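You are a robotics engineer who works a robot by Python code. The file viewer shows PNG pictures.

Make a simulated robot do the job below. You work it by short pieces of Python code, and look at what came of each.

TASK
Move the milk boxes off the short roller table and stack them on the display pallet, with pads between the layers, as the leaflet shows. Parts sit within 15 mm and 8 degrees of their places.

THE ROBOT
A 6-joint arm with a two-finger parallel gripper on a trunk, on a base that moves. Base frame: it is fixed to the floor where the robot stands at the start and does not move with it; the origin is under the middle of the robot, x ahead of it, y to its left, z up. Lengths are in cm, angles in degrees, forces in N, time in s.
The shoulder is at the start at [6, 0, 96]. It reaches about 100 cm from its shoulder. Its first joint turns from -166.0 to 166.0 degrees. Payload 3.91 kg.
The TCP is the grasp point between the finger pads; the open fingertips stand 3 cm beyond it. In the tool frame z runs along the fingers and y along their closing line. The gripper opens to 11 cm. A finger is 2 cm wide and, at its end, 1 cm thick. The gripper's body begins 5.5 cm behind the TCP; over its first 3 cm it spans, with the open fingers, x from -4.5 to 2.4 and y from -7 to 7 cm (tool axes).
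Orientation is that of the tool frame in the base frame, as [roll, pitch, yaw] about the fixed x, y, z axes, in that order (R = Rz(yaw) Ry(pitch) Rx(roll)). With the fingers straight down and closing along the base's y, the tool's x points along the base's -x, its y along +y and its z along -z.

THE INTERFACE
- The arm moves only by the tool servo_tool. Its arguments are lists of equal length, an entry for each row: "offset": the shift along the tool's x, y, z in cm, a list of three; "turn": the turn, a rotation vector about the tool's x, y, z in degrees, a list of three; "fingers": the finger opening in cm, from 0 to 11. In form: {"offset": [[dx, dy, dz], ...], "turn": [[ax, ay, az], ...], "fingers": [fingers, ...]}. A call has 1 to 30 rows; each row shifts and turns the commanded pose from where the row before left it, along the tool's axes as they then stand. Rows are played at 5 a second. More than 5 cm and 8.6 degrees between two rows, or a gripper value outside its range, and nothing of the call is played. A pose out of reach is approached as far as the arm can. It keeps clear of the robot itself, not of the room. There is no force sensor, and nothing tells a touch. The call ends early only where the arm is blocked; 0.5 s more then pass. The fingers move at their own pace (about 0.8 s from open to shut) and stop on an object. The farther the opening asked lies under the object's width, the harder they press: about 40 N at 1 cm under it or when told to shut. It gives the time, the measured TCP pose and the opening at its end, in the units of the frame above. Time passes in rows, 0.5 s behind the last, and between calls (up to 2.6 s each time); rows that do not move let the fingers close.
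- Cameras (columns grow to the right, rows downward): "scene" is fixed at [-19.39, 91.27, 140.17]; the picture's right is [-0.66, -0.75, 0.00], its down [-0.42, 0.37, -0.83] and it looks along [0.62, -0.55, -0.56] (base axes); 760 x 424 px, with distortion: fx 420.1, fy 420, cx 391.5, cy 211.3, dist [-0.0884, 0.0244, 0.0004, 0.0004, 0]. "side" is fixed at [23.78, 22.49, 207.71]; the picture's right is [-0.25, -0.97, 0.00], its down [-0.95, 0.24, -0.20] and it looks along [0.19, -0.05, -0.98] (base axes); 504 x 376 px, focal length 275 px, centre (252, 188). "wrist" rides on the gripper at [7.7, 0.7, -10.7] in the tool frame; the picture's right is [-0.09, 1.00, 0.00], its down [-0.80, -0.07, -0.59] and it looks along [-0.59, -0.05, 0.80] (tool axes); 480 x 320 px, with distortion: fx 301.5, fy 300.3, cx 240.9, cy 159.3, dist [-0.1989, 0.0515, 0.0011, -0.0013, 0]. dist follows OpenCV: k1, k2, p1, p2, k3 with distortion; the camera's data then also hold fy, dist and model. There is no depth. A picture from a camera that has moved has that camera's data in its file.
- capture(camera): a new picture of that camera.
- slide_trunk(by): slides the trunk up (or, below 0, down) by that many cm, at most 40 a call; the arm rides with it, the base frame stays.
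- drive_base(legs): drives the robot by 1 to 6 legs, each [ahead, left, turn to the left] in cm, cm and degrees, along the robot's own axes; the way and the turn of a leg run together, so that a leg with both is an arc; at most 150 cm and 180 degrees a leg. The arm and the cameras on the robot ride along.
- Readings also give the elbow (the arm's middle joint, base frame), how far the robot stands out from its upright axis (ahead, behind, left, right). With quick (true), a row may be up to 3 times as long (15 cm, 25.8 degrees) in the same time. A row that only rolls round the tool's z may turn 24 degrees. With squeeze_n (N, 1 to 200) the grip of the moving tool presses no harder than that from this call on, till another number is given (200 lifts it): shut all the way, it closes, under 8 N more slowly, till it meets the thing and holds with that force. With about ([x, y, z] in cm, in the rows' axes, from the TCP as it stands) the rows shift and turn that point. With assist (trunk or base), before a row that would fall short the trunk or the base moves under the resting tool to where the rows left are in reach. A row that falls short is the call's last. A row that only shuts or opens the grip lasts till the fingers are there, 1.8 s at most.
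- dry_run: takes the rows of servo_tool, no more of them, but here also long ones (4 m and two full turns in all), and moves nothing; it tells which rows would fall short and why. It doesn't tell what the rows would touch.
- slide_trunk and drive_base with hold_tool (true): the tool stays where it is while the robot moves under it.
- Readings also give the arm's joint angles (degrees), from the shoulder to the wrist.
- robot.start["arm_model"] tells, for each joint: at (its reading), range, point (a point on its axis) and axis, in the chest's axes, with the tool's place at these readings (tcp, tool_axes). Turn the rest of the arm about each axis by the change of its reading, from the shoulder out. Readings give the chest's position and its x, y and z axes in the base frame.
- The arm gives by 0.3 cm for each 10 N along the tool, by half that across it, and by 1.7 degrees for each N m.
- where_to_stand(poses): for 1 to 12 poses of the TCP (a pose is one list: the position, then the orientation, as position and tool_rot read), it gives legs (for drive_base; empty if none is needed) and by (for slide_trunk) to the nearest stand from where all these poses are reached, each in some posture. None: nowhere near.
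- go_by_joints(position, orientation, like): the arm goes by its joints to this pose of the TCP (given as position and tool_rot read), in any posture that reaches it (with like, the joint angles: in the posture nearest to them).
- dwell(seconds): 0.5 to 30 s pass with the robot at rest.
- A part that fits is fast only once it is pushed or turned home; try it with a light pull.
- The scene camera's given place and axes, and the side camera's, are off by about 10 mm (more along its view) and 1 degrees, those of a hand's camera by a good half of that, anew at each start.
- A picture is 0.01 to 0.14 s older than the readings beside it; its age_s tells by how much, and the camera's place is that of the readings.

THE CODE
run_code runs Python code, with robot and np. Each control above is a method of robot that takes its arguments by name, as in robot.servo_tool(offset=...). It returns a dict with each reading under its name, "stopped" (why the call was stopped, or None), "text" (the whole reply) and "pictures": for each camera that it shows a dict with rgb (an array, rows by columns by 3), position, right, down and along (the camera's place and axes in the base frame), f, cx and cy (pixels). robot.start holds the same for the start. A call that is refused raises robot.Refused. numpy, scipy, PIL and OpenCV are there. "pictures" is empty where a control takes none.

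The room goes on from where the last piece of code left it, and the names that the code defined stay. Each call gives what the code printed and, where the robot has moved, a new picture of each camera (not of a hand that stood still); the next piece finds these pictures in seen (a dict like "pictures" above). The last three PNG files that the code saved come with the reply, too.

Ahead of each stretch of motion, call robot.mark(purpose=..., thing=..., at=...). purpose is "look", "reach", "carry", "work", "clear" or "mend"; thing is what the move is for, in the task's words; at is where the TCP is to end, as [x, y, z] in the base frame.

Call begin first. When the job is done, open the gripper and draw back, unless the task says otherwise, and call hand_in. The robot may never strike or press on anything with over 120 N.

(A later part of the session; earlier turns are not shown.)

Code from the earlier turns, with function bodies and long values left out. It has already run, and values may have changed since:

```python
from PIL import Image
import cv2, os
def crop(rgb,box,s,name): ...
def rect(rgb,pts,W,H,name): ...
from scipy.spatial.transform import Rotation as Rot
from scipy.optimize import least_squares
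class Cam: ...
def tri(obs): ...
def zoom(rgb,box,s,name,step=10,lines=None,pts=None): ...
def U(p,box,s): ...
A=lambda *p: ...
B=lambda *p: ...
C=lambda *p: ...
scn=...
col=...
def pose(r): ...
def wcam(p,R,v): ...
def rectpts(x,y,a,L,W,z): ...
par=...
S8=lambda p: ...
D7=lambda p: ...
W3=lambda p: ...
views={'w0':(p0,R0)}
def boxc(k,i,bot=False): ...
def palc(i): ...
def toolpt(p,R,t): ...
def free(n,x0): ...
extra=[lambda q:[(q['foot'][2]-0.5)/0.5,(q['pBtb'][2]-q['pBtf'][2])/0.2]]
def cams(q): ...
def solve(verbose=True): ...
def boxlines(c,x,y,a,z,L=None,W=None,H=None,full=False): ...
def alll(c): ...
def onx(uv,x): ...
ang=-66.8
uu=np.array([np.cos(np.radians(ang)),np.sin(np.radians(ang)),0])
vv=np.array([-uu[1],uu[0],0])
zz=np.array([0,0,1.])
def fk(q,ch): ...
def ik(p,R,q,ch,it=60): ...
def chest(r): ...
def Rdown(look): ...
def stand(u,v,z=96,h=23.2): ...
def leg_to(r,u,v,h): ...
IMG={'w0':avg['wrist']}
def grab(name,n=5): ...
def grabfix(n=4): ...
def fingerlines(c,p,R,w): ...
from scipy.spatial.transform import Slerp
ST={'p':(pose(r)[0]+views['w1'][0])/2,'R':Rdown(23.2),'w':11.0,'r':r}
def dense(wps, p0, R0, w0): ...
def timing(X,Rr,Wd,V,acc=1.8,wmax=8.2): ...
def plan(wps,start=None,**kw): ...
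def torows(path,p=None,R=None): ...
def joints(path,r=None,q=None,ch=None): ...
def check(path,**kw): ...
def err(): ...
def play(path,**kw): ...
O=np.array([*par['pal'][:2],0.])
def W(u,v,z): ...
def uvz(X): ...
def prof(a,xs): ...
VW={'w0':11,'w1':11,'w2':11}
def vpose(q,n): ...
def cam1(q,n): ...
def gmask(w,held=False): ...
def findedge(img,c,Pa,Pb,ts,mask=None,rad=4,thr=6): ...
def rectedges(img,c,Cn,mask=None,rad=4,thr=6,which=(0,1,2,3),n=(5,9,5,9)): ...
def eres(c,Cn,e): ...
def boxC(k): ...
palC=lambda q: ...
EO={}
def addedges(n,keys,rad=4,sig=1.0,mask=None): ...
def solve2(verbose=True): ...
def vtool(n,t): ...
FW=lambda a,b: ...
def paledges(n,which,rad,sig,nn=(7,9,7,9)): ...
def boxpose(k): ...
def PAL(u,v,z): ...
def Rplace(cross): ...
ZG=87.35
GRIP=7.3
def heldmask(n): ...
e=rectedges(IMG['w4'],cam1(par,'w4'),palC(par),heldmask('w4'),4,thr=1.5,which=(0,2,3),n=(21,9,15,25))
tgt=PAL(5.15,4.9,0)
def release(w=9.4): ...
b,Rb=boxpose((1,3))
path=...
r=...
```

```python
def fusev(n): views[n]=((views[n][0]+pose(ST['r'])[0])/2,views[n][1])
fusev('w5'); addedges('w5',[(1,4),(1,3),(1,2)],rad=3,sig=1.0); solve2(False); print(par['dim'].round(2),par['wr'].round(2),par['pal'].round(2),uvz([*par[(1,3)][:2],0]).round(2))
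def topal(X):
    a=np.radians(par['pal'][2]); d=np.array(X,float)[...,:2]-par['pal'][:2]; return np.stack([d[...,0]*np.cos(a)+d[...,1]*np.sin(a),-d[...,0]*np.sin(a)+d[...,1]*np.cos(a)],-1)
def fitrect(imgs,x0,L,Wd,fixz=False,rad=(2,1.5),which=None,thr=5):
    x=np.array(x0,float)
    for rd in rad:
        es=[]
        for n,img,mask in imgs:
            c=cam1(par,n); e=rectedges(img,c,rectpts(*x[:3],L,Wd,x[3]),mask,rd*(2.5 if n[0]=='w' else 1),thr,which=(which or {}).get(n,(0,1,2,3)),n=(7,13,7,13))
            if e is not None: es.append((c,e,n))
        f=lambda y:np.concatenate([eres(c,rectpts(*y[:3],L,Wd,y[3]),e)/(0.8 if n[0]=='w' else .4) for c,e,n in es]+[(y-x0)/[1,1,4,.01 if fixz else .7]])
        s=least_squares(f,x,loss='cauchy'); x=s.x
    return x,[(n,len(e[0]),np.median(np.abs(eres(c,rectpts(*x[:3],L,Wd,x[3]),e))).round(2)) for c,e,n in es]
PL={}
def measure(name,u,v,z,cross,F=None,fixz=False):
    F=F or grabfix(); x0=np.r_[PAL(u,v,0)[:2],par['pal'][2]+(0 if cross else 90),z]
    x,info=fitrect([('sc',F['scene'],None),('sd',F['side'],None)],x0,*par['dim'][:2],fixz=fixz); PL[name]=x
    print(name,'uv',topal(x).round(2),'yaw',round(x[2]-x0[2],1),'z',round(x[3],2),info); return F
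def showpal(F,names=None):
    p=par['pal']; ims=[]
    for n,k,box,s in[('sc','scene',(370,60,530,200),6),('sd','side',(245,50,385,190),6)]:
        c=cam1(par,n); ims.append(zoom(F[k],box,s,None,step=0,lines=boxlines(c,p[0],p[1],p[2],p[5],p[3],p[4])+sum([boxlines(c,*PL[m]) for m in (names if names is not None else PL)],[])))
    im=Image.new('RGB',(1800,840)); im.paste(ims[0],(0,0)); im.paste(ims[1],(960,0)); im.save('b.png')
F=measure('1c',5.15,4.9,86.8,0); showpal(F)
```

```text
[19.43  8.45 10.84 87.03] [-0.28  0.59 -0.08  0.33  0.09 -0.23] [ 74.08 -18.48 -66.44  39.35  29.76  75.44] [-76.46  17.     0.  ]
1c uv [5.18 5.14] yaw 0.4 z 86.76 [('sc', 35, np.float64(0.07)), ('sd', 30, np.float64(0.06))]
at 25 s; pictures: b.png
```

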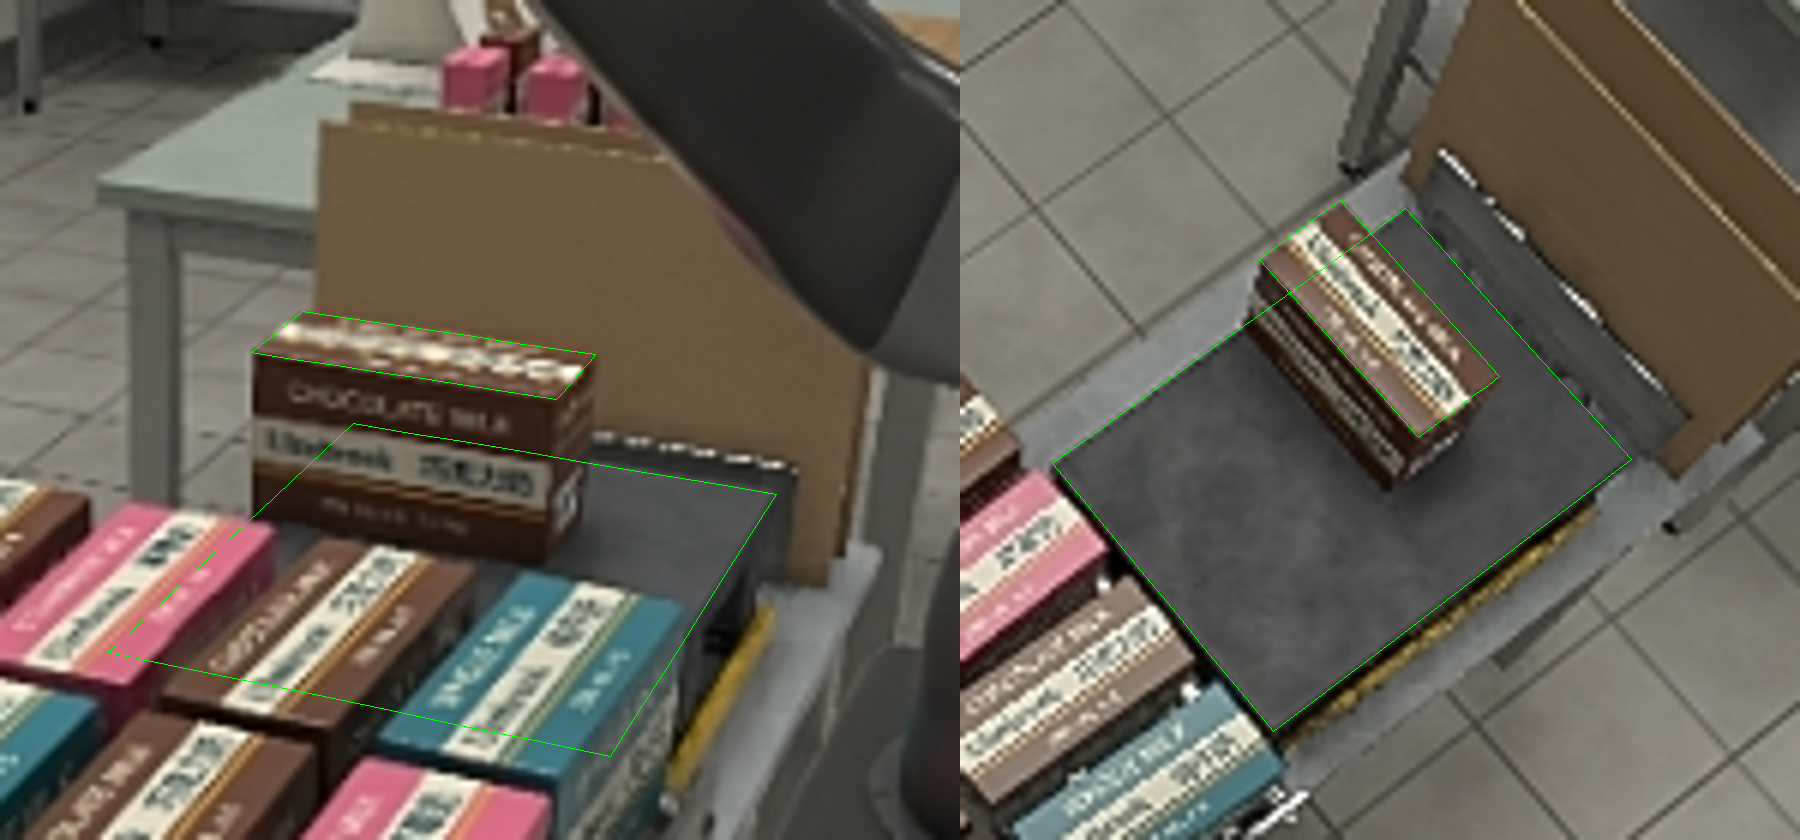

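```python
extra.append(lambda q:(q['pal'][5]-(q['dim'][3]-0.25-q['dim'][2]))/0.1)
solve2(False); print(par['dim'].round(2),par['pal'].round(2),uvz([*par['pal'][:2],0]).round(2))
PALF=par['pal'].copy(); PALF[:2]+=0.1*uu[:2]
def PAL(u,v,z):
    a=np.radians(PALF[2]); return np.array([PALF[0]+u*np.cos(a)-v*np.sin(a),PALF[1]+u*np.sin(a)+v*np.cos(a),z])
def topal(X):
    a=np.radians(PALF[2]); d=np.array(X,float)[...,:2]-PALF[:2]; return np.stack([d[...,0]*np.cos(a)+d[...,1]*np.sin(a),-d[...,0]*np.sin(a)+d[...,1]*np.cos(a)],-1)
def Rplace(cross): return Rdown(PALF[2]+(180 if cross else 90))
print(topal(PL['1c']))
NAME={'T':'whole milk box','B':'chocolate milk box','P':'strawberry milk box'}
def resync(n,g=0.7,z=True):
    d=views[n][0]-ST['p']
    if not z: d[2]=0
    ST['p']=ST['p']+g*d; return (uvz(O+d)).round(2)
def hoverpic(tag=None):
    n='w%d'%len(views); grab(n,3); VW[n]=ST['r']['width']; fusev(n); return n
def pick(k):
    b,Rb=boxpose(k)
    robot.mark(purpose='reach',thing=NAME[col[k]],at=(b+[0,0,ZG]).tolist())
    path=plan([dict(p=b+[0,0,ZG],R=Rb,v=2.5)]); path+=[(path[-1][0],path[-1][1],GRIP)]
    r=play(path); assert 8.3<r['width']<8.9, 'grip width'
    GONE.add(k); return b
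GONE={(2,4)}
def carry(k,b,tgt,cross,zp,appr,zh=3,back=1,zc=None):
    # zp: TCP height at set-down; appr: sideways offset kept till the box is nearly down
    zc=zc or max(102.5,zp+14.5); h=tgt+appr; d=(b-h); d[2]=0; d/=np.linalg.norm(d)
    path=plan([dict(p=b+[0,0,98.5],v=4),dict(p=b+[0,0,102.5 if zc<106 else 105]-back*vv,b=4),dict(p=h+[0,0,zc-1]+2*d,R=Rplace(cross),b=6),dict(p=h+[0,0,zp+zh],v=3.5)])
    return path
def showhover(n,keys):
    c=cam1(par,n); zoom(IMG[n],(0,0,480,210),3,'a.png',step=0,lines=sum([boxlines(c,*par[k],par['dim'][3]) for k in keys if k in scn and k not in GONE],[]))
def showheld(n,names):
    c=cam1(par,n); p=PALF; zoom(IMG[n],(0,0,480,210),3,'a.png',step=0,lines=boxlines(c,p[0],p[1],p[2],p[5],p[3],p[4])+sum([boxlines(c,*PL[m]) for m in names],[]))
print(resync('w5'))
b=pick((1,3)); tgt=PAL(15.45,4.85,0)
path=carry((1,3),b,tgt,0,87.0,0.4*uu,zh=4.5)
print(np.array([uvz(p) for p,_,_ in path]).round(1)[-10:])
if check(path):
    robot.mark(purpose='carry',thing='whole milk box',at=(tgt+[0,0,87]).tolist())
    r=play(path); n=hoverpic(); showheld(n,['1c']); print(resync(n,z=False))
```

```text
[19.44  8.45 10.94 87.02] [ 73.89 -18.42 -66.42  39.18  29.71  75.78] [-0.14 -0.29  0.  ]
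[5.21073601 5.28752132]
[0.11 0.13 0.01]
t 26.7 uvz [-76.74  17.02  87.4 ] d [-0.28  0.01  0.05] drot [-0.3  0.  -0.1] w 8.59 q [-34.  66.  56.   0.  57. -55.] trunk 2.5
[[-11.5   8.  101.8]
 [ -6.7   7.4 101.7]
 [ -1.9   6.9 101.7]
 [  2.8   6.3 101.6]
 [  7.6   5.7 101.6]
 [ 11.9   5.2 100.6]
 [ 14.2   4.9  98. ]
 [ 15.1   4.7  94.7]
 [ 15.6   4.7  92.4]
 [ 15.8   4.7  91.5]]
rows 27 ikerr 0.01 min [-34.  40.  21.   0.  58. -56.] max [ 49.  79.  82.   0.  83. -48.] step [ 5.  6. 10.  0.  5.  2.]
t 33.2 uvz [15.63  4.65 91.37] d [-0.15 -0.01 -0.13] drot [-0.1   0.1  -0.08] w 8.59 q [ 49.  78.  24.   0.  79. -49.] trunk 2.5
[-0.12 -0.06  0.  ]
at 33 s; pictures: scene, wrist, side, a.png
```

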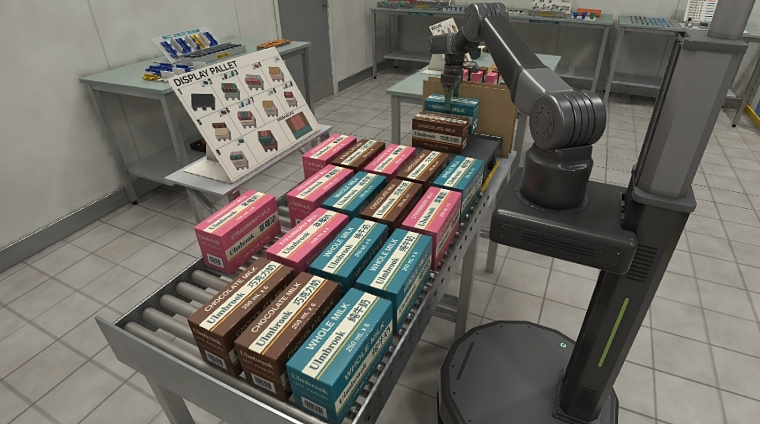

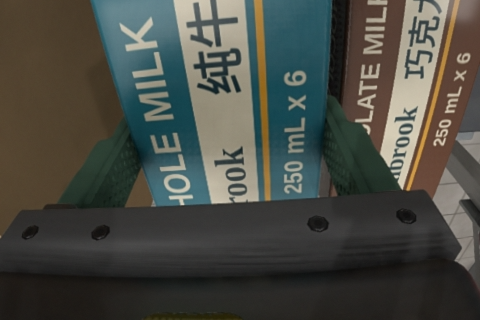

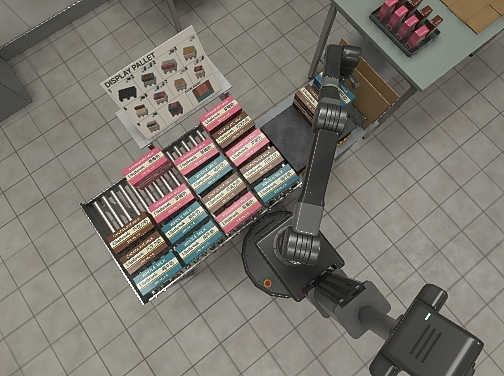

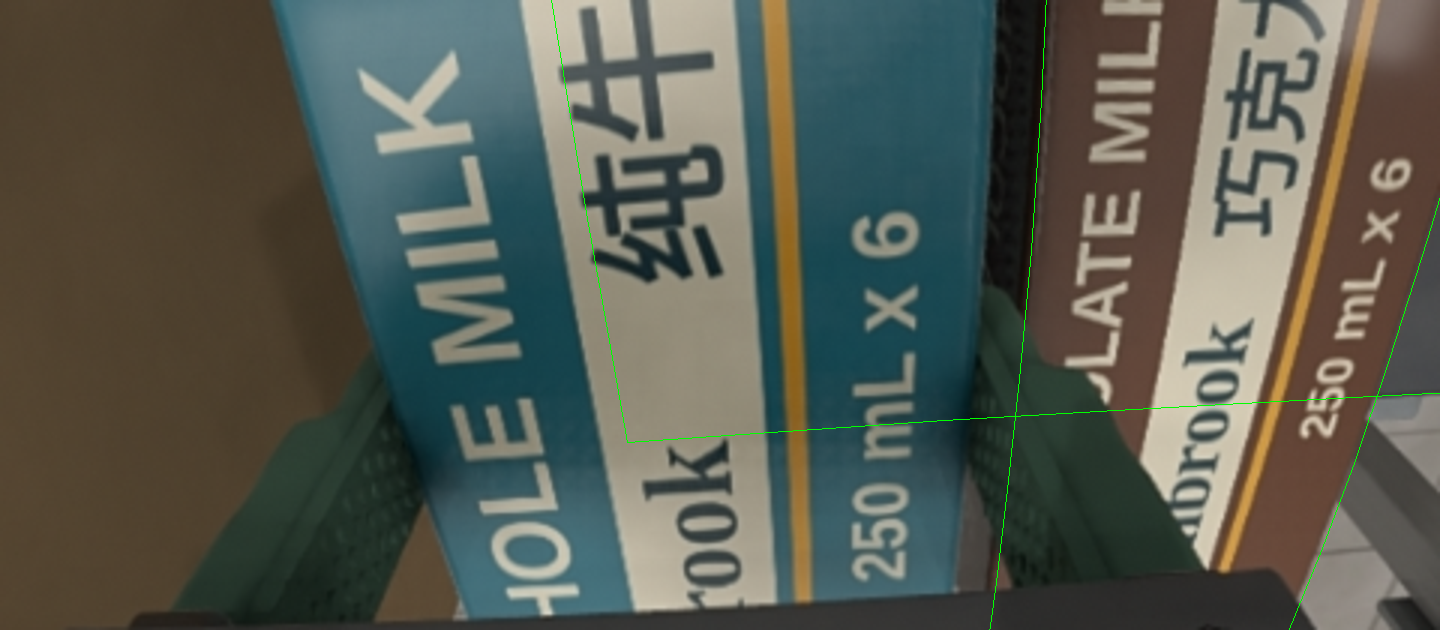

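```python
BL,BW,BH=19.7,8.65,11.0
def obstacles(skip=()):
    ob=[]
    for k in scn:
        if k not in GONE: ob.append((k,np.r_[par[k][:2],87.02-BH/2],par[k][2],np.array([BL,BW,BH])/2))
    for m,x in PL.items():
        if m not in skip: ob.append((m,np.r_[x[:2],x[3]-BH/2],x[2],np.array([BL,BW,BH])/2))
    for m,(u,z1) in RACKP.items(): ob.append((m,W(u,1.2,80),ang,np.array([.4,19.6,14.2])))
    ob.append(('rack',W(30,1.2,70),ang,np.array([4.2,17,5])))
    ob.append(('shelf',W(-47,45,87.5),ang,np.array([26,10.3,1.1])))
    ob.append(('table2',W(120,20,72),ang,np.array([62,42,8])))
    return [o for o in ob if o[0] not in skip]
RACKP={'padA':(26.8,94.2),'padB':(33.0,94.1)}
def grid(xs,ys,zs): return np.array([[x,y,z] for x in xs for y in ys for z in zs],float)
HELD=grid(np.linspace(-BL/2,BL/2,11),np.linspace(-BW/2,BW/2,5),[.35,4,8,.35+BH])
def handpts(w):
    f=np.r_[grid([-1,1],[-w/2-1,-w/2,w/2,w/2+1],[3,1.5,.4]),grid([-1,1],[-w/2-1.5,w/2+1.5],[.2,-2,-5])]
    return np.r_[f,grid([-4.5,-1,2.4],[-7,-3.5,0,3.5,7],[-5.5,-8.5]),grid([6,10],[-1.5,3],[-9,-13]),grid([-4.5,4.5],[-4.5,4.5],[-13,-20,-25])]
def clear(path,held=None,skip=(),start=None,lag=True):
    s=start or (ST['p'],ST['R'],ST['w']); pa=[s]+list(path); n=len(pa); t=np.linspace(0,n-1,5*(n-1)+1)
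    X=np.stack([np.interp(t,np.arange(n),[a[0][j] for a in pa]) for j in range(3)],1); Rs=Slerp(np.arange(n),Rot.from_matrix([a[1] for a in pa]))(t).as_matrix(); ws=np.interp(t,np.arange(n),[a[2] for a in pa])
    if lag:
        from scipy.ndimage import uniform_filter1d
        X=uniform_filter1d(X,7,axis=0,mode='nearest')
    ob=obstacles(skip); best={}
    for i in range(len(t)):
        w=max(ws[i],8.6) if held is HELD else ws[i]
        for part,pts in (('hand',handpts(w)),('held',held)):
            if pts is None: continue
            Q=pts@Rs[i].T+X[i]
            for m,c,a,h in ob:
                if np.linalg.norm(c-X[i])>np.linalg.norm(h)+38: continue
                ca,sa=np.cos(np.radians(a)),np.sin(np.radians(a)); D=Q-c; D=np.abs(np.c_[D[:,0]*ca+D[:,1]*sa,-D[:,0]*sa+D[:,1]*ca,D[:,2]])-h
                d=(np.linalg.norm(np.maximum(D,0),axis=1)+np.minimum(D.max(1),0)).min()
                if d<best.get((part,m),(99,))[0]: best[(part,m)]=(round(float(d),2),round(float(t[i]),1))
    o=sorted(best.items(),key=lambda a:a[1][0]); print('clear',[(k,v) for k,v in o if v[0]<2.5]); return o[0][1][0] if o else 99
def setdown(name,k,u,v,cross,zp,off,wo=9.25,shift=0,via=None):
    R=Rplace(cross); tgt=PAL(u,v,zp)-R[:,0]*off
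    robot.mark(purpose='carry',thing=NAME[col[k]],at=tgt.tolist())
    path=plan((via or [])+[dict(p=tgt,R=R,v=1.6)]); assert clear(path,HELD)>0.1
    r=play(path); p,Rm=pose(r); x=p+Rm[:,0]*off
    PL[name]=np.r_[x[:2],PALF[2]+(0 if cross else 90),zp-0.2]; print(name,'set at',topal(x).round(2))
def leave(k,nxt,wo=9.25,shift=np.zeros(3),wn=9.7,zc=None):
    p=ST['p'].copy(); robot.mark(purpose='clear',thing=NAME[col[k]],at=(p+[0,0,4.5]).tolist())
    b,Rb=boxpose(nxt); d=b-p; d[2]=0; d/=np.linalg.norm(d); zc=zc or p[2]+9
    path=[(p+shift,ST['R'],wo)]
    path+=plan([dict(p=p+shift+[0,0,3.6],v=3),dict(p=np.r_[(p+shift+1.5*d)[:2],zc],b=4),dict(p=b+[0,0,max(97,min(zc,103))]-2*d,R=Rb,w=wn,b=5),dict(p=b+[0,0,92.3],v=3)],start=path[-1])
    assert check(path) and clear(path)>0.05
    m=3; 
    robot.mark(purpose='reach',thing=NAME[col[nxt]],at=(b+[0,0,ZG]).tolist())
    r=play(path); n=hoverpic(); showhover(n,[(nxt[0],nxt[1]+j) for j in(-1,0,1)]); hovercheck(n,nxt); return n
def hovercheck(n,k):
    c=cam1(par,n); e=rectedges(IMG[n],c,boxC(k)(par),gmask(VW[n]),7,thr=4,which=(1,3),n=(0,21,0,21))
    f=lambda y:eres(c,rectpts(*(par[k][:2]+y[0]*vv[:2]),par[k][2]+y[1],*par['dim'][:2],par['dim'][3]),e)
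    s=least_squares(f,[0,0],loss='soft_l1'); print('hover: box dv %.2f dyaw %.2f n %d res %.2f'%(*s.x,len(s.fun),np.median(np.abs(s.fun))),'pose err',resync(n,0.15)); return s.x
setdown('1d',(1,3),15.55,4.85,0,86.95,0.28)
n=leave((1,3),(0,2))
F=measure('1d',15.55,4.85,86.76,0); measure('1c',5.2,5.2,86.76,0,F); showpal(F)
```

```text
clear [(('hand', '1c'), (0.24, 4.0)), (('held', '1c'), (1.64, 4.0))]
t 34.4 uvz [15.39  4.88 87.19] d [-0.09 -0.06  0.24] drot [-0.    0.1  -0.08] w 8.59 q [ 48.  81.  24.   0.  75. -49.] trunk 2.5
1d set at [15.46  4.79]
rows 30 ikerr 0.01 min [-54.  39.  23.  -0.  44. -51.] max [ 49.  81.  96.   0.  79. -33.] step [ 6.  7. 11.  0.  5.  2.]
clear [(('hand', '1d'), (-0.76, 0.0)), (('hand', '1c'), (0.12, 0.8)), (('hand', (0, 1)), (2.46, 30.0)), (('hand', (0, 2)), (2.47, 30.0))]
Traceback (most recent call last):
  File "code22", line 58, in <module>
    n=leave((1,3),(0,2))
  File "code22", line 49, in leave
    assert check(path) and clear(path)>0.05
           ^^^^^^^^^^^^^^^^^^^^^^^^^^^^^^^^
AssertionError
at 34 s; pictures: scene, wrist, side
```

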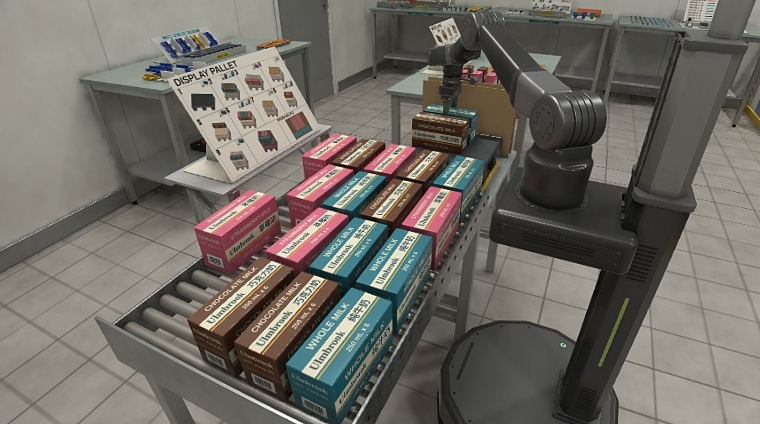

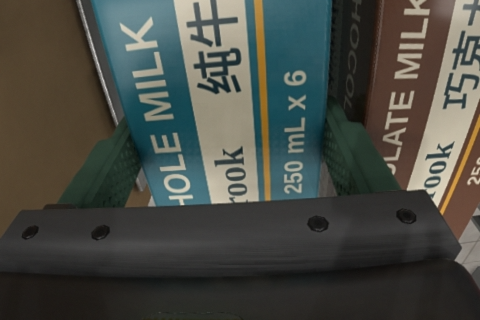

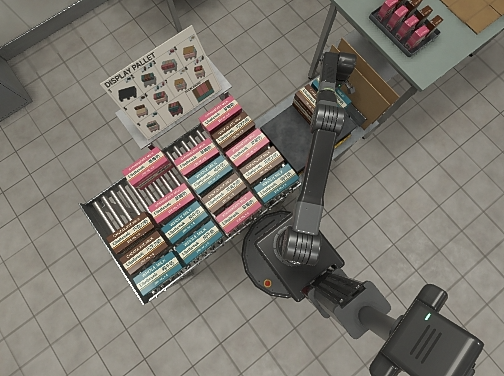

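```python
ZG=87.55; HELD=grid(np.linspace(-BL/2,BL/2,11),np.linspace(-BW/2,BW/2,5),[.55,4,8,.55+BH])
def letgo(k,wo=9.25,shift=np.zeros(3),up=3.8):
    p=ST['p']+shift+[0,0,.2]; robot.mark(purpose='clear',thing=NAME[col[k]],at=(p+[0,0,up]).tolist())
    first=[(p,ST['R'],wo)] if np.any(shift) else [(ST['p'].copy(),ST['R'],wo)]
    if np.any(shift): first=[(ST['p'].copy(),ST['R'],wo)]
    path=first+plan([dict(p=p+[0,0,up],v=3)],start=first[0]); clear(path[1:],start=(p,ST['R'],wo))
    return play(path)
def reachpath(nxt,wn=9.7,zc=None,hover=True):
    p=ST['p']; b,Rb=boxpose(nxt); d=b-p; d[2]=0; d/=np.linalg.norm(d); zc=zc or p[2]+4
    wps=[dict(p=np.r_[(p+4*d)[:2],zc],b=4),dict(p=b+[0,0,max(98,min(zc,103))]-1.5*d,R=Rb,w=wn,b=4.5),dict(p=b+[0,0,92.3],v=3.2)]
    if not hover: wps+=[dict(p=b+[0,0,ZG],v=2.2)]
    return plan(wps)
def reach(nxt,**kw):
    path=reachpath(nxt,**kw); assert check(path) and clear(path)>0.2
    robot.mark(purpose='reach',thing=NAME[col[nxt]],at=(boxpose(nxt)[0]+[0,0,ZG]).tolist())
    r=play(path); n=hoverpic(); showhover(n,[(nxt[0],nxt[1]+j) for j in(-1,0,1)]); hovercheck(n,nxt); return n
letgo((1,3),9.15)
n=reach((0,2),wn=9.8)
F=measure('1d',15.55,4.85,86.76,0); measure('1c',5.2,5.2,86.76,0,F); showpal(F)
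```

```text
clear [(('hand', '1d'), (0.16, 0.0)), (('hand', '1c'), (0.34, 0.0))]
t 36.1 uvz [15.3   4.92 91.09] d [-0.18 -0.02  0.14] drot [-0.    0.1  -0.08] w 9.18 q [ 48.  78.  23.   0.  79. -49.] trunk 2.5
rows 28 ikerr 0.01 min [-54.  40.  25.  -0.  44. -50.] max [ 48.  77.  96.   0.  78. -32.] step [ 6.  6. 10.  0.  5.  2.]
clear [(('hand', '1d'), (1.35, 0.0)), (('hand', '1c'), (1.36, 0.0)), (('hand', (0, 1)), (2.46, 28.0)), (('hand', (0, 2)), (2.49, 28.0))]
t 42.8 uvz [-97.63   6.2   92.38] d [-0.    0.02  0.08] drot [0.1  0.2  0.18] w 9.78 q [-54.  68.  44.   0.  68. -36.] trunk 2.5
hover: box dv -0.07 dyaw 0.24 n 30 res 0.27 pose err [0.06 0.01 0.03]
1d uv [15.28  4.69] yaw -0.0 z 86.88 [('sc', 37, np.float64(0.09)), ('sd', 39, np.float64(0.08))]
1c uv [5.23 5.24] yaw 0.2 z 86.78 [('sc', 38, np.float64(0.1)), ('sd', 39, np.float64(0.1))]
at 43 s; pictures: scene, wrist, side, a.png, b.png
```

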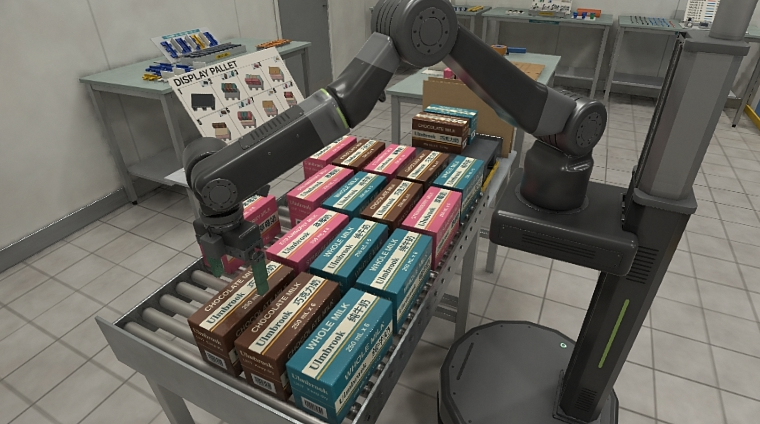

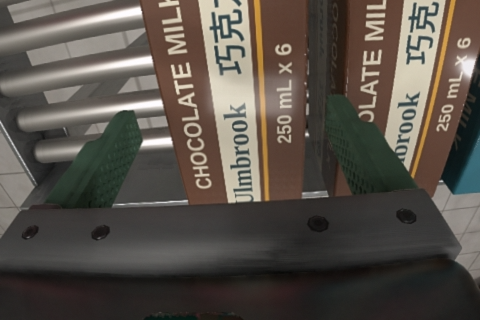

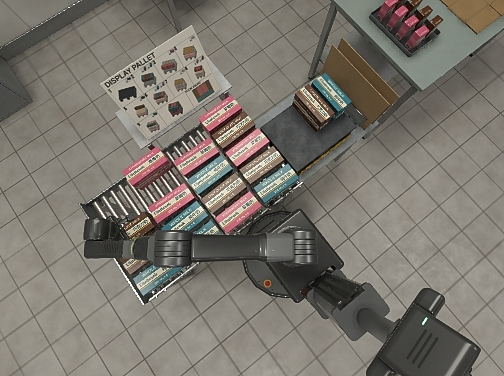

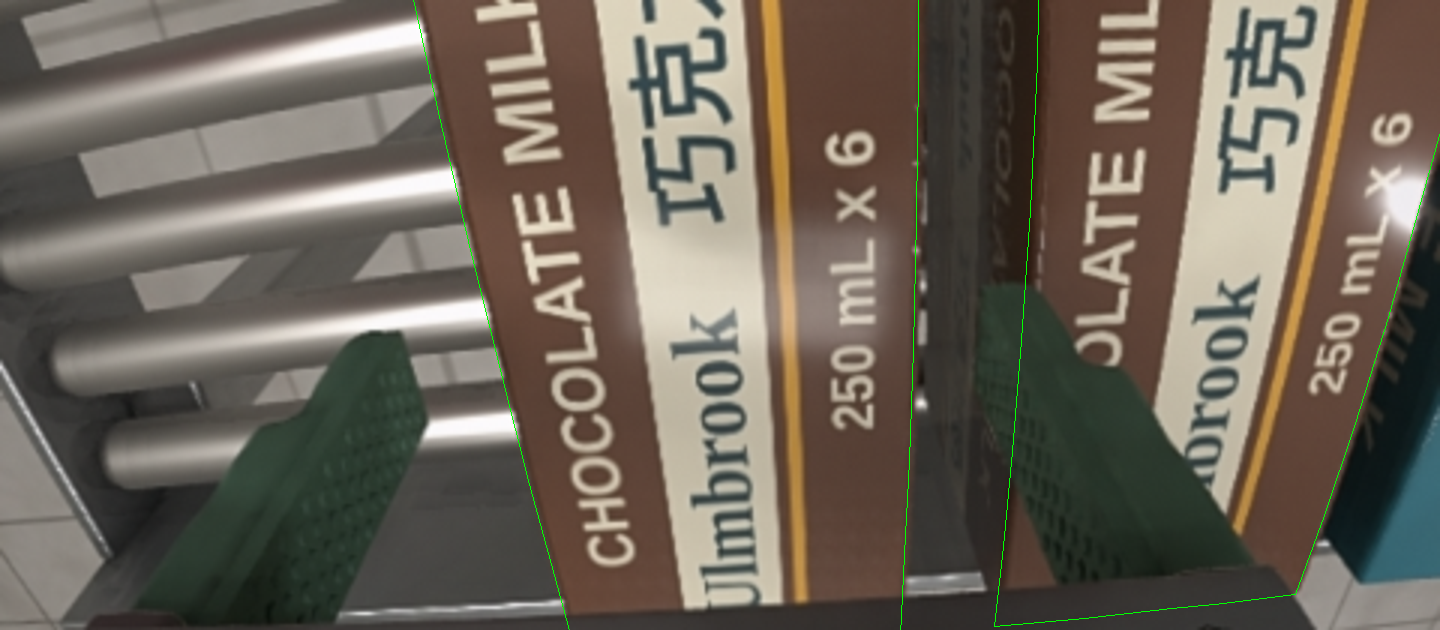

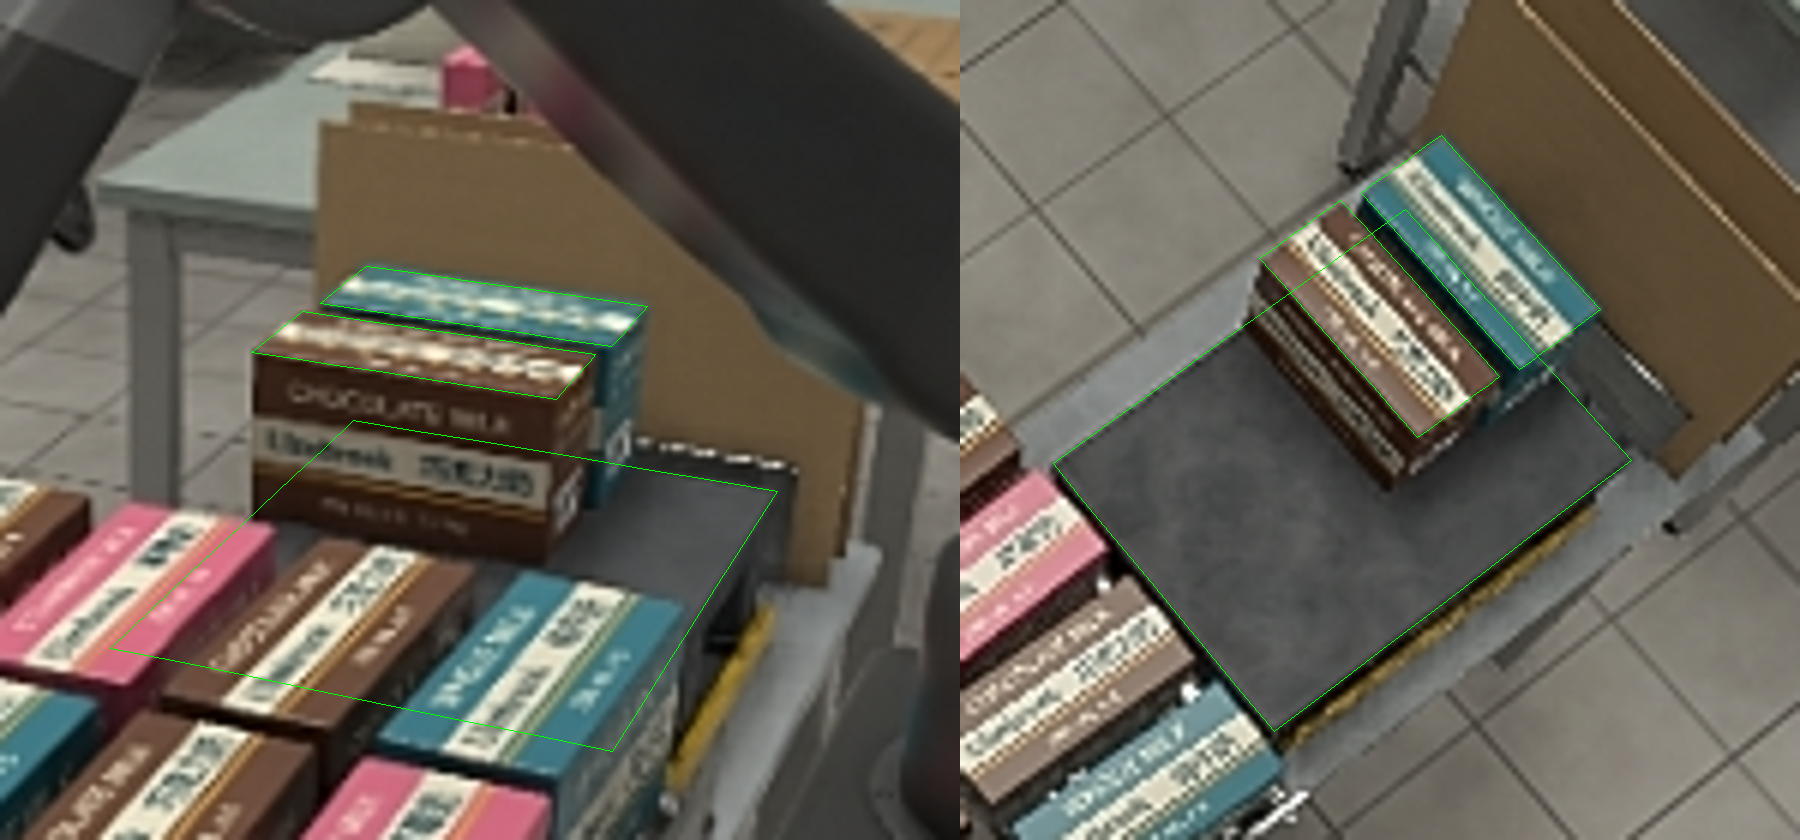

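```python
OFF={}
def pick(k,direct=False,**kw):
    b,Rb=boxpose(k)
    robot.mark(purpose='reach',thing=NAME[col[k]],at=(b+[0,0,ZG]).tolist())
    if direct:
        path=reachpath(k,hover=False,**kw); assert check(path) and clear(path)>0.2
        if len(path)>29:
            play(reachpath(k,**kw)); direct=False
    if not direct: path=plan([dict(p=b+[0,0,ZG],R=Rb,v=2.5)])
    path+=[(path[-1][0],path[-1][1],GRIP)]
    r=play(path); assert 8.3<r['width']<8.9, 'grip width'
    p,R=pose(r); OFF[k]=float(0.8*(b-p)@np.r_[R[:2,0],0]); GONE.add(k); return b
def place(name,k,u,v,cross,ztop,appr=(0,0),back=1,extra_wps=None):
    b=ST['p'].copy(); b[2]=0; R=Rplace(cross); zp=ztop+0.35; tgt=PAL(u,v,0)-R[:,0]*OFF[k]; h=tgt+appr[0]*uu+appr[1]*vv
    d=b-h; d/=np.linalg.norm(d); zc=max(102.5,zp+15.2)
    main=[dict(p=b+[0,0,98.5],v=4),dict(p=b+[0,0,min(zc+.5,106)]-back*vv-(0 if zc<106 else 2)*d,b=4)]+(extra_wps or [])+[dict(p=h+[0,0,zc]+.7*d,R=R,b=4.2),dict(p=h+[0,0,zp+10],v=3.5),dict(p=h+[0,0,zp+4],v=3.5)]
    fin=[dict(p=tgt+[0,0,zp+1.0],v=2.2),dict(p=tgt+[0,0,zp],v=1.2)]
    path=plan(main+fin); ok=check(path); m=clear(path,HELD); assert ok and m>0.15
    robot.mark(purpose='carry',thing=NAME[col[k]],at=(tgt+[0,0,zp]).tolist())
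    if len(path)>30: 
        pm=plan(main); assert len(pm)<=30; play(pm); path=plan(fin)
    r=play(path); p,Rm=pose(r); x=p+Rm[:,0]*OFF[k]
    PL[name]=np.r_[x[:2],PALF[2]+(0 if cross else 90),ztop]; print(name,'set at',topal(x).round(2))
ZT1=86.8
pick((0,2)); place('1b',(0,2),-5.2,4.9,0,ZT1,appr=(-0.7,0))
n=hoverpic(); showheld(n,['1c'])
```

```text
t 44.5 uvz [-97.58   6.1   87.61] d [ 0.04 -0.08  0.06] drot [-0.1   0.    0.18] w 8.57 q [-54.  71.  44.   0.  64. -36.] trunk 2.5
rows 30 ikerr 0.01 min [-54.  32.  43.   0.  50. -37.] max [ 36.  70.  94.   0.  75. -27.] step [6. 5. 9. 0. 4. 2.]
clear [(('hand', '1c'), (0.43, 30.0)), (('hand', (0, 1)), (0.73, 0.0)), (('held', (1, 2)), (1.31, 4.0)), (('held', (0, 1)), (1.57, 3.8)), (('held', '1c'), (1.74, 29.6)), (('held', (1, 1)), (2.3, 4.0))]
t 50.9 uvz [-5.25  4.76 87.39] d [0.03 0.22 0.24] drot [-0.1   0.1   0.32] w 8.57 q [ 36.  62.  68.   0.  50. -36.] trunk 2.5
1b set at [-5.17  5.12]
at 51 s; pictures: scene, wrist, side, a.png
```

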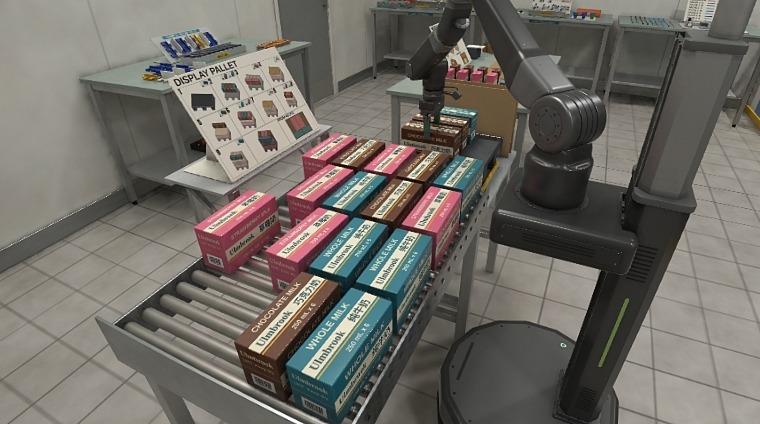

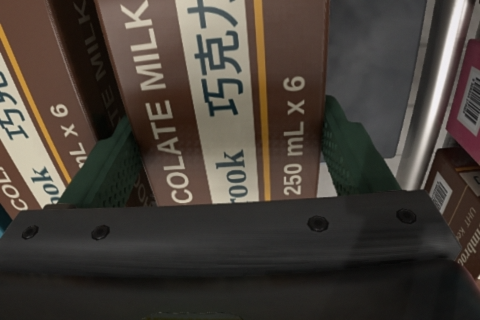

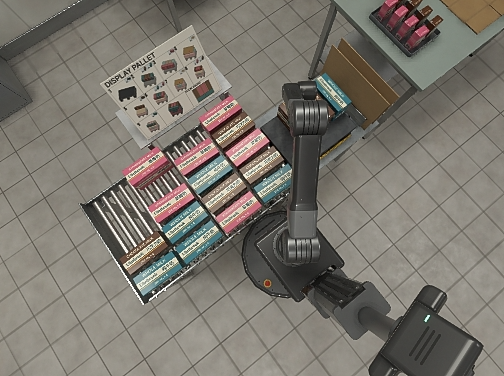

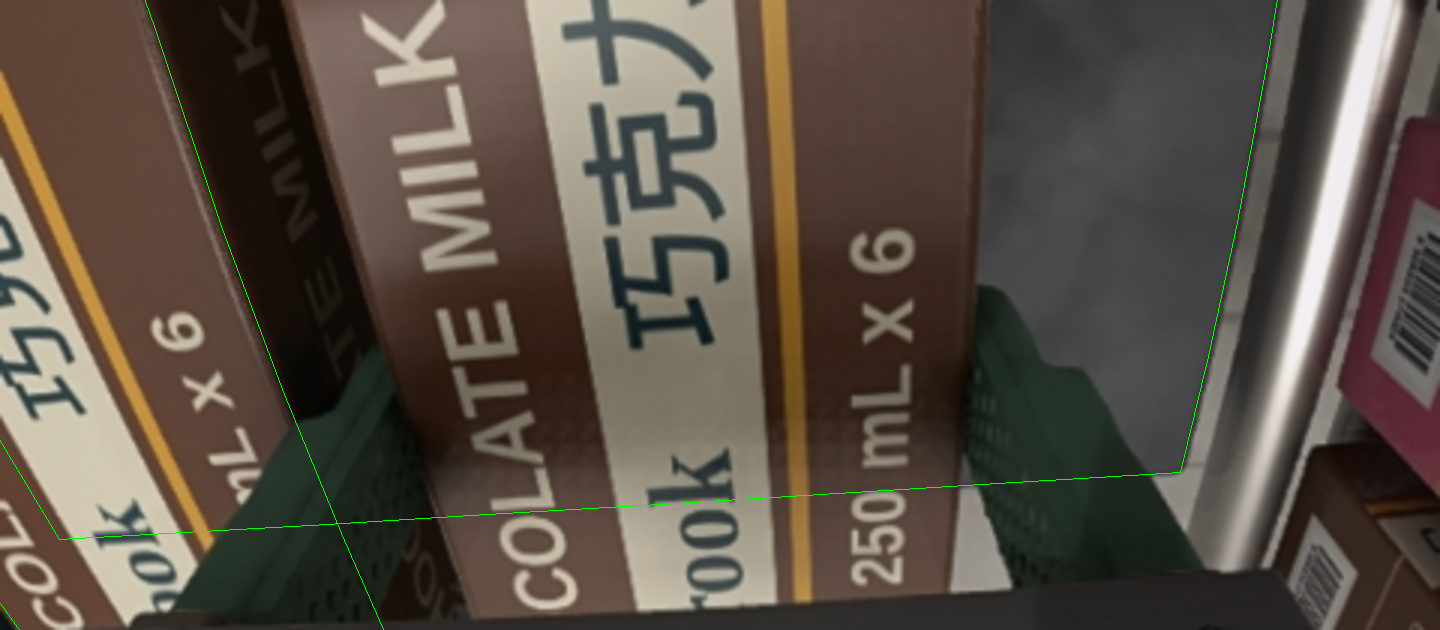

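```python
letgo((0,2),9.2)
pick((0,0),direct=True,wn=9.8)
F=measure('1b',-5.17,5.1,ZT1,0)
place('1a',(0,0),-15.5,4.85,0,ZT1,appr=(-0.7,0))
n=hoverpic(); showheld(n,['1b'])
```

```text
clear [(('hand', '1b'), (0.25, 1.8)), (('hand', '1c'), (0.5, 0.0))]
t 53.3 uvz [-5.28  4.72 91.14] d [-0.01  0.18 -0.01] drot [-0.1   0.1   0.02] w 9.18 q [ 35.  58.  68.   0.  54. -36.] trunk 2.5
rows 26 ikerr 0.01 min [-71.  31.  70.  -0.  35. -36.] max [ 35.  59. 113.   0.  55. -14.] step [8. 4. 7. 0. 3. 3.]
clear [(('hand', (0, 1)), (0.41, 24.2)), (('hand', (0, 0)), (0.57, 24.2)), (('hand', '1b'), (1.49, 0.0)), (('hand', '1c'), (1.64, 0.0))]
t 59.5 uvz [-97.42 -15.22  87.5 ] d [ 0.06 -0.08 -0.05] drot [-0.2   0.    0.09] w 8.59 q [-70.  59.  74.   0.  47. -19.] trunk 2.5
1b uv [-4.9   5.09] yaw 0.3 z 86.36 [('sc', 13, np.float64(0.46)), ('sd', 40, np.float64(0.09))]
rows 28 ikerr 0.01 min [-71.  23.  73.  -0.  42. -28.] max [ 27.  58. 109.   0.  61. -11.] step [8. 5. 7. 0. 4. 3.]
clear [(('hand', (0, 1)), (0.74, 0.0)), (('hand', '1b'), (0.87, 28.0)), (('held', (1, 0)), (1.15, 3.8)), (('held', (0, 1)), (1.64, 2.4)), (('held', '1b'), (1.89, 27.6)), (('hand', (3, 2)), (2.39, 28.0))]
t 65.4 uvz [-15.68   4.64  87.22] d [-0.11  0.24  0.07] drot [ 0.2   0.2  -0.08] w 8.59 q [ 27.  56.  82.   0.  42. -27.] trunk 2.5
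1a set at [-15.6    5.09]
at 65 s; pictures: scene, wrist, side, a.png
```

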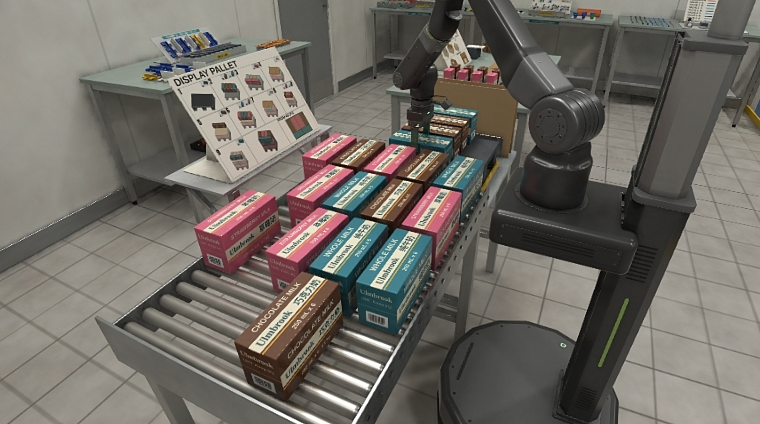

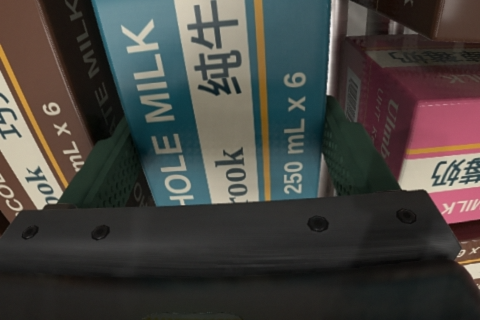

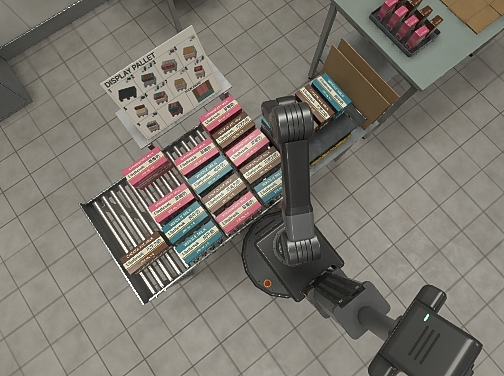

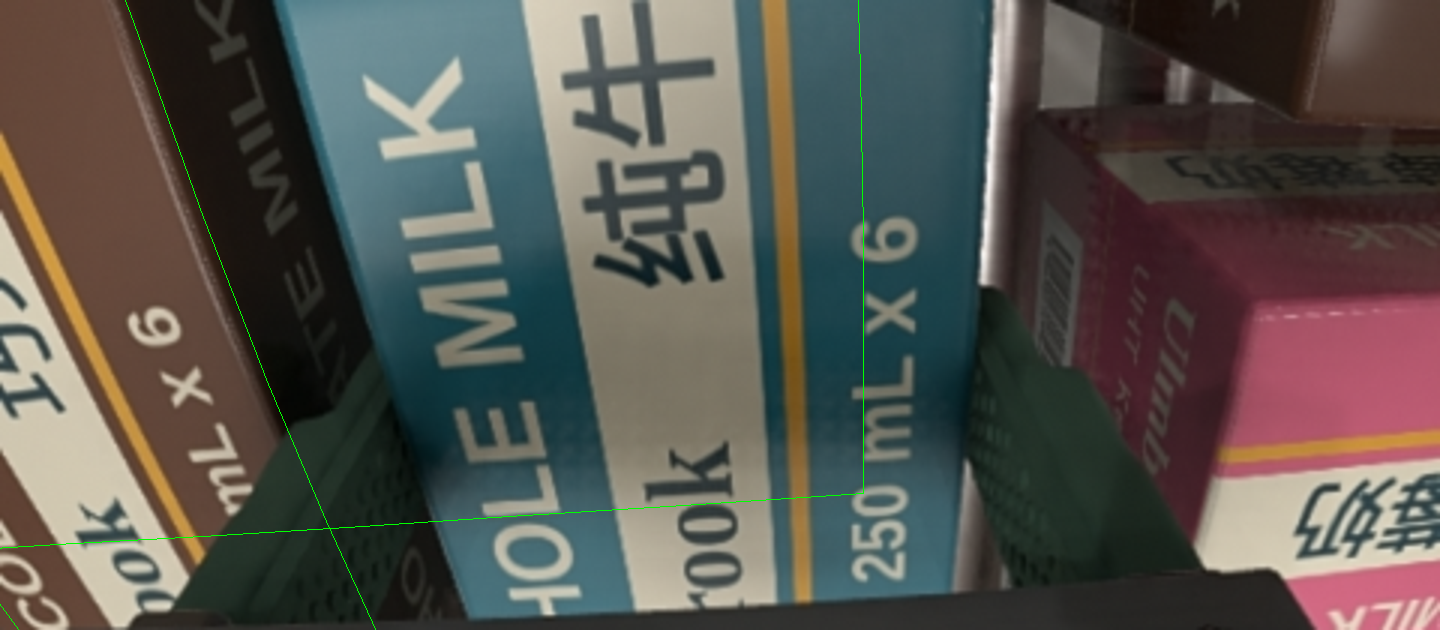

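```python
letgo((0,0),9.25)
pick((1,4),direct=True,wn=9.5)
F=grabfix()
for m,u in zip('abcd',(-15.6,-5.17,5.2,15.3)): measure('1'+m,u,5,ZT1,0,F,fixz=True)
showpal(F)
```

```text
clear [(('hand', '1a'), (0.2, 1.8)), (('hand', '1b'), (0.64, 0.0)), (('hand', (3, 2)), (2.09, 0.0))]
t 67.1 uvz [-15.7    4.59  91.  ] d [-0.13  0.19 -0.15] drot [ 0.1   0.2  -0.08] w 9.28 q [ 26.  52.  82.   0.  46. -27.] trunk 2.5
rows 20 ikerr 0.01 min [-30.  46.  28.  -0.  47. -62.] max [ 26.  79.  84.   0.  78. -24.] step [5. 4. 9. 0. 5. 5.]
clear [(('hand', (1, 4)), (0.42, 18.2)), (('hand', '1a'), (1.51, 0.0)), (('hand', '1b'), (2.08, 0.0))]
t 72.4 uvz [-76.95  27.68  87.56] d [-0.45  0.04  0.01] drot [-0.4  -0.11  0.18] w 8.6 q [-30.  79.  26.   0.  74. -62.] trunk 2.5
1a uv [-15.52   4.79] yaw -0.1 z 86.8 [('sc', 40, np.float64(0.13)), ('sd', 39, np.float64(0.03))]
1b uv [-5.11  4.98] yaw 0.3 z 86.8 [('sc', 39, np.float64(0.09)), ('sd', 40, np.float64(0.09))]
1c uv [5.21 5.2 ] yaw 0.3 z 86.8 [('sc', 38, np.float64(0.09)), ('sd', 38, np.float64(0.05))]
1d uv [15.34  4.72] yaw -0.1 z 86.8 [('sc', 25, np.float64(0.18)), ('sd', 39, np.float64(0.07))]
at 72 s; pictures: scene, wrist, side, b.png
```

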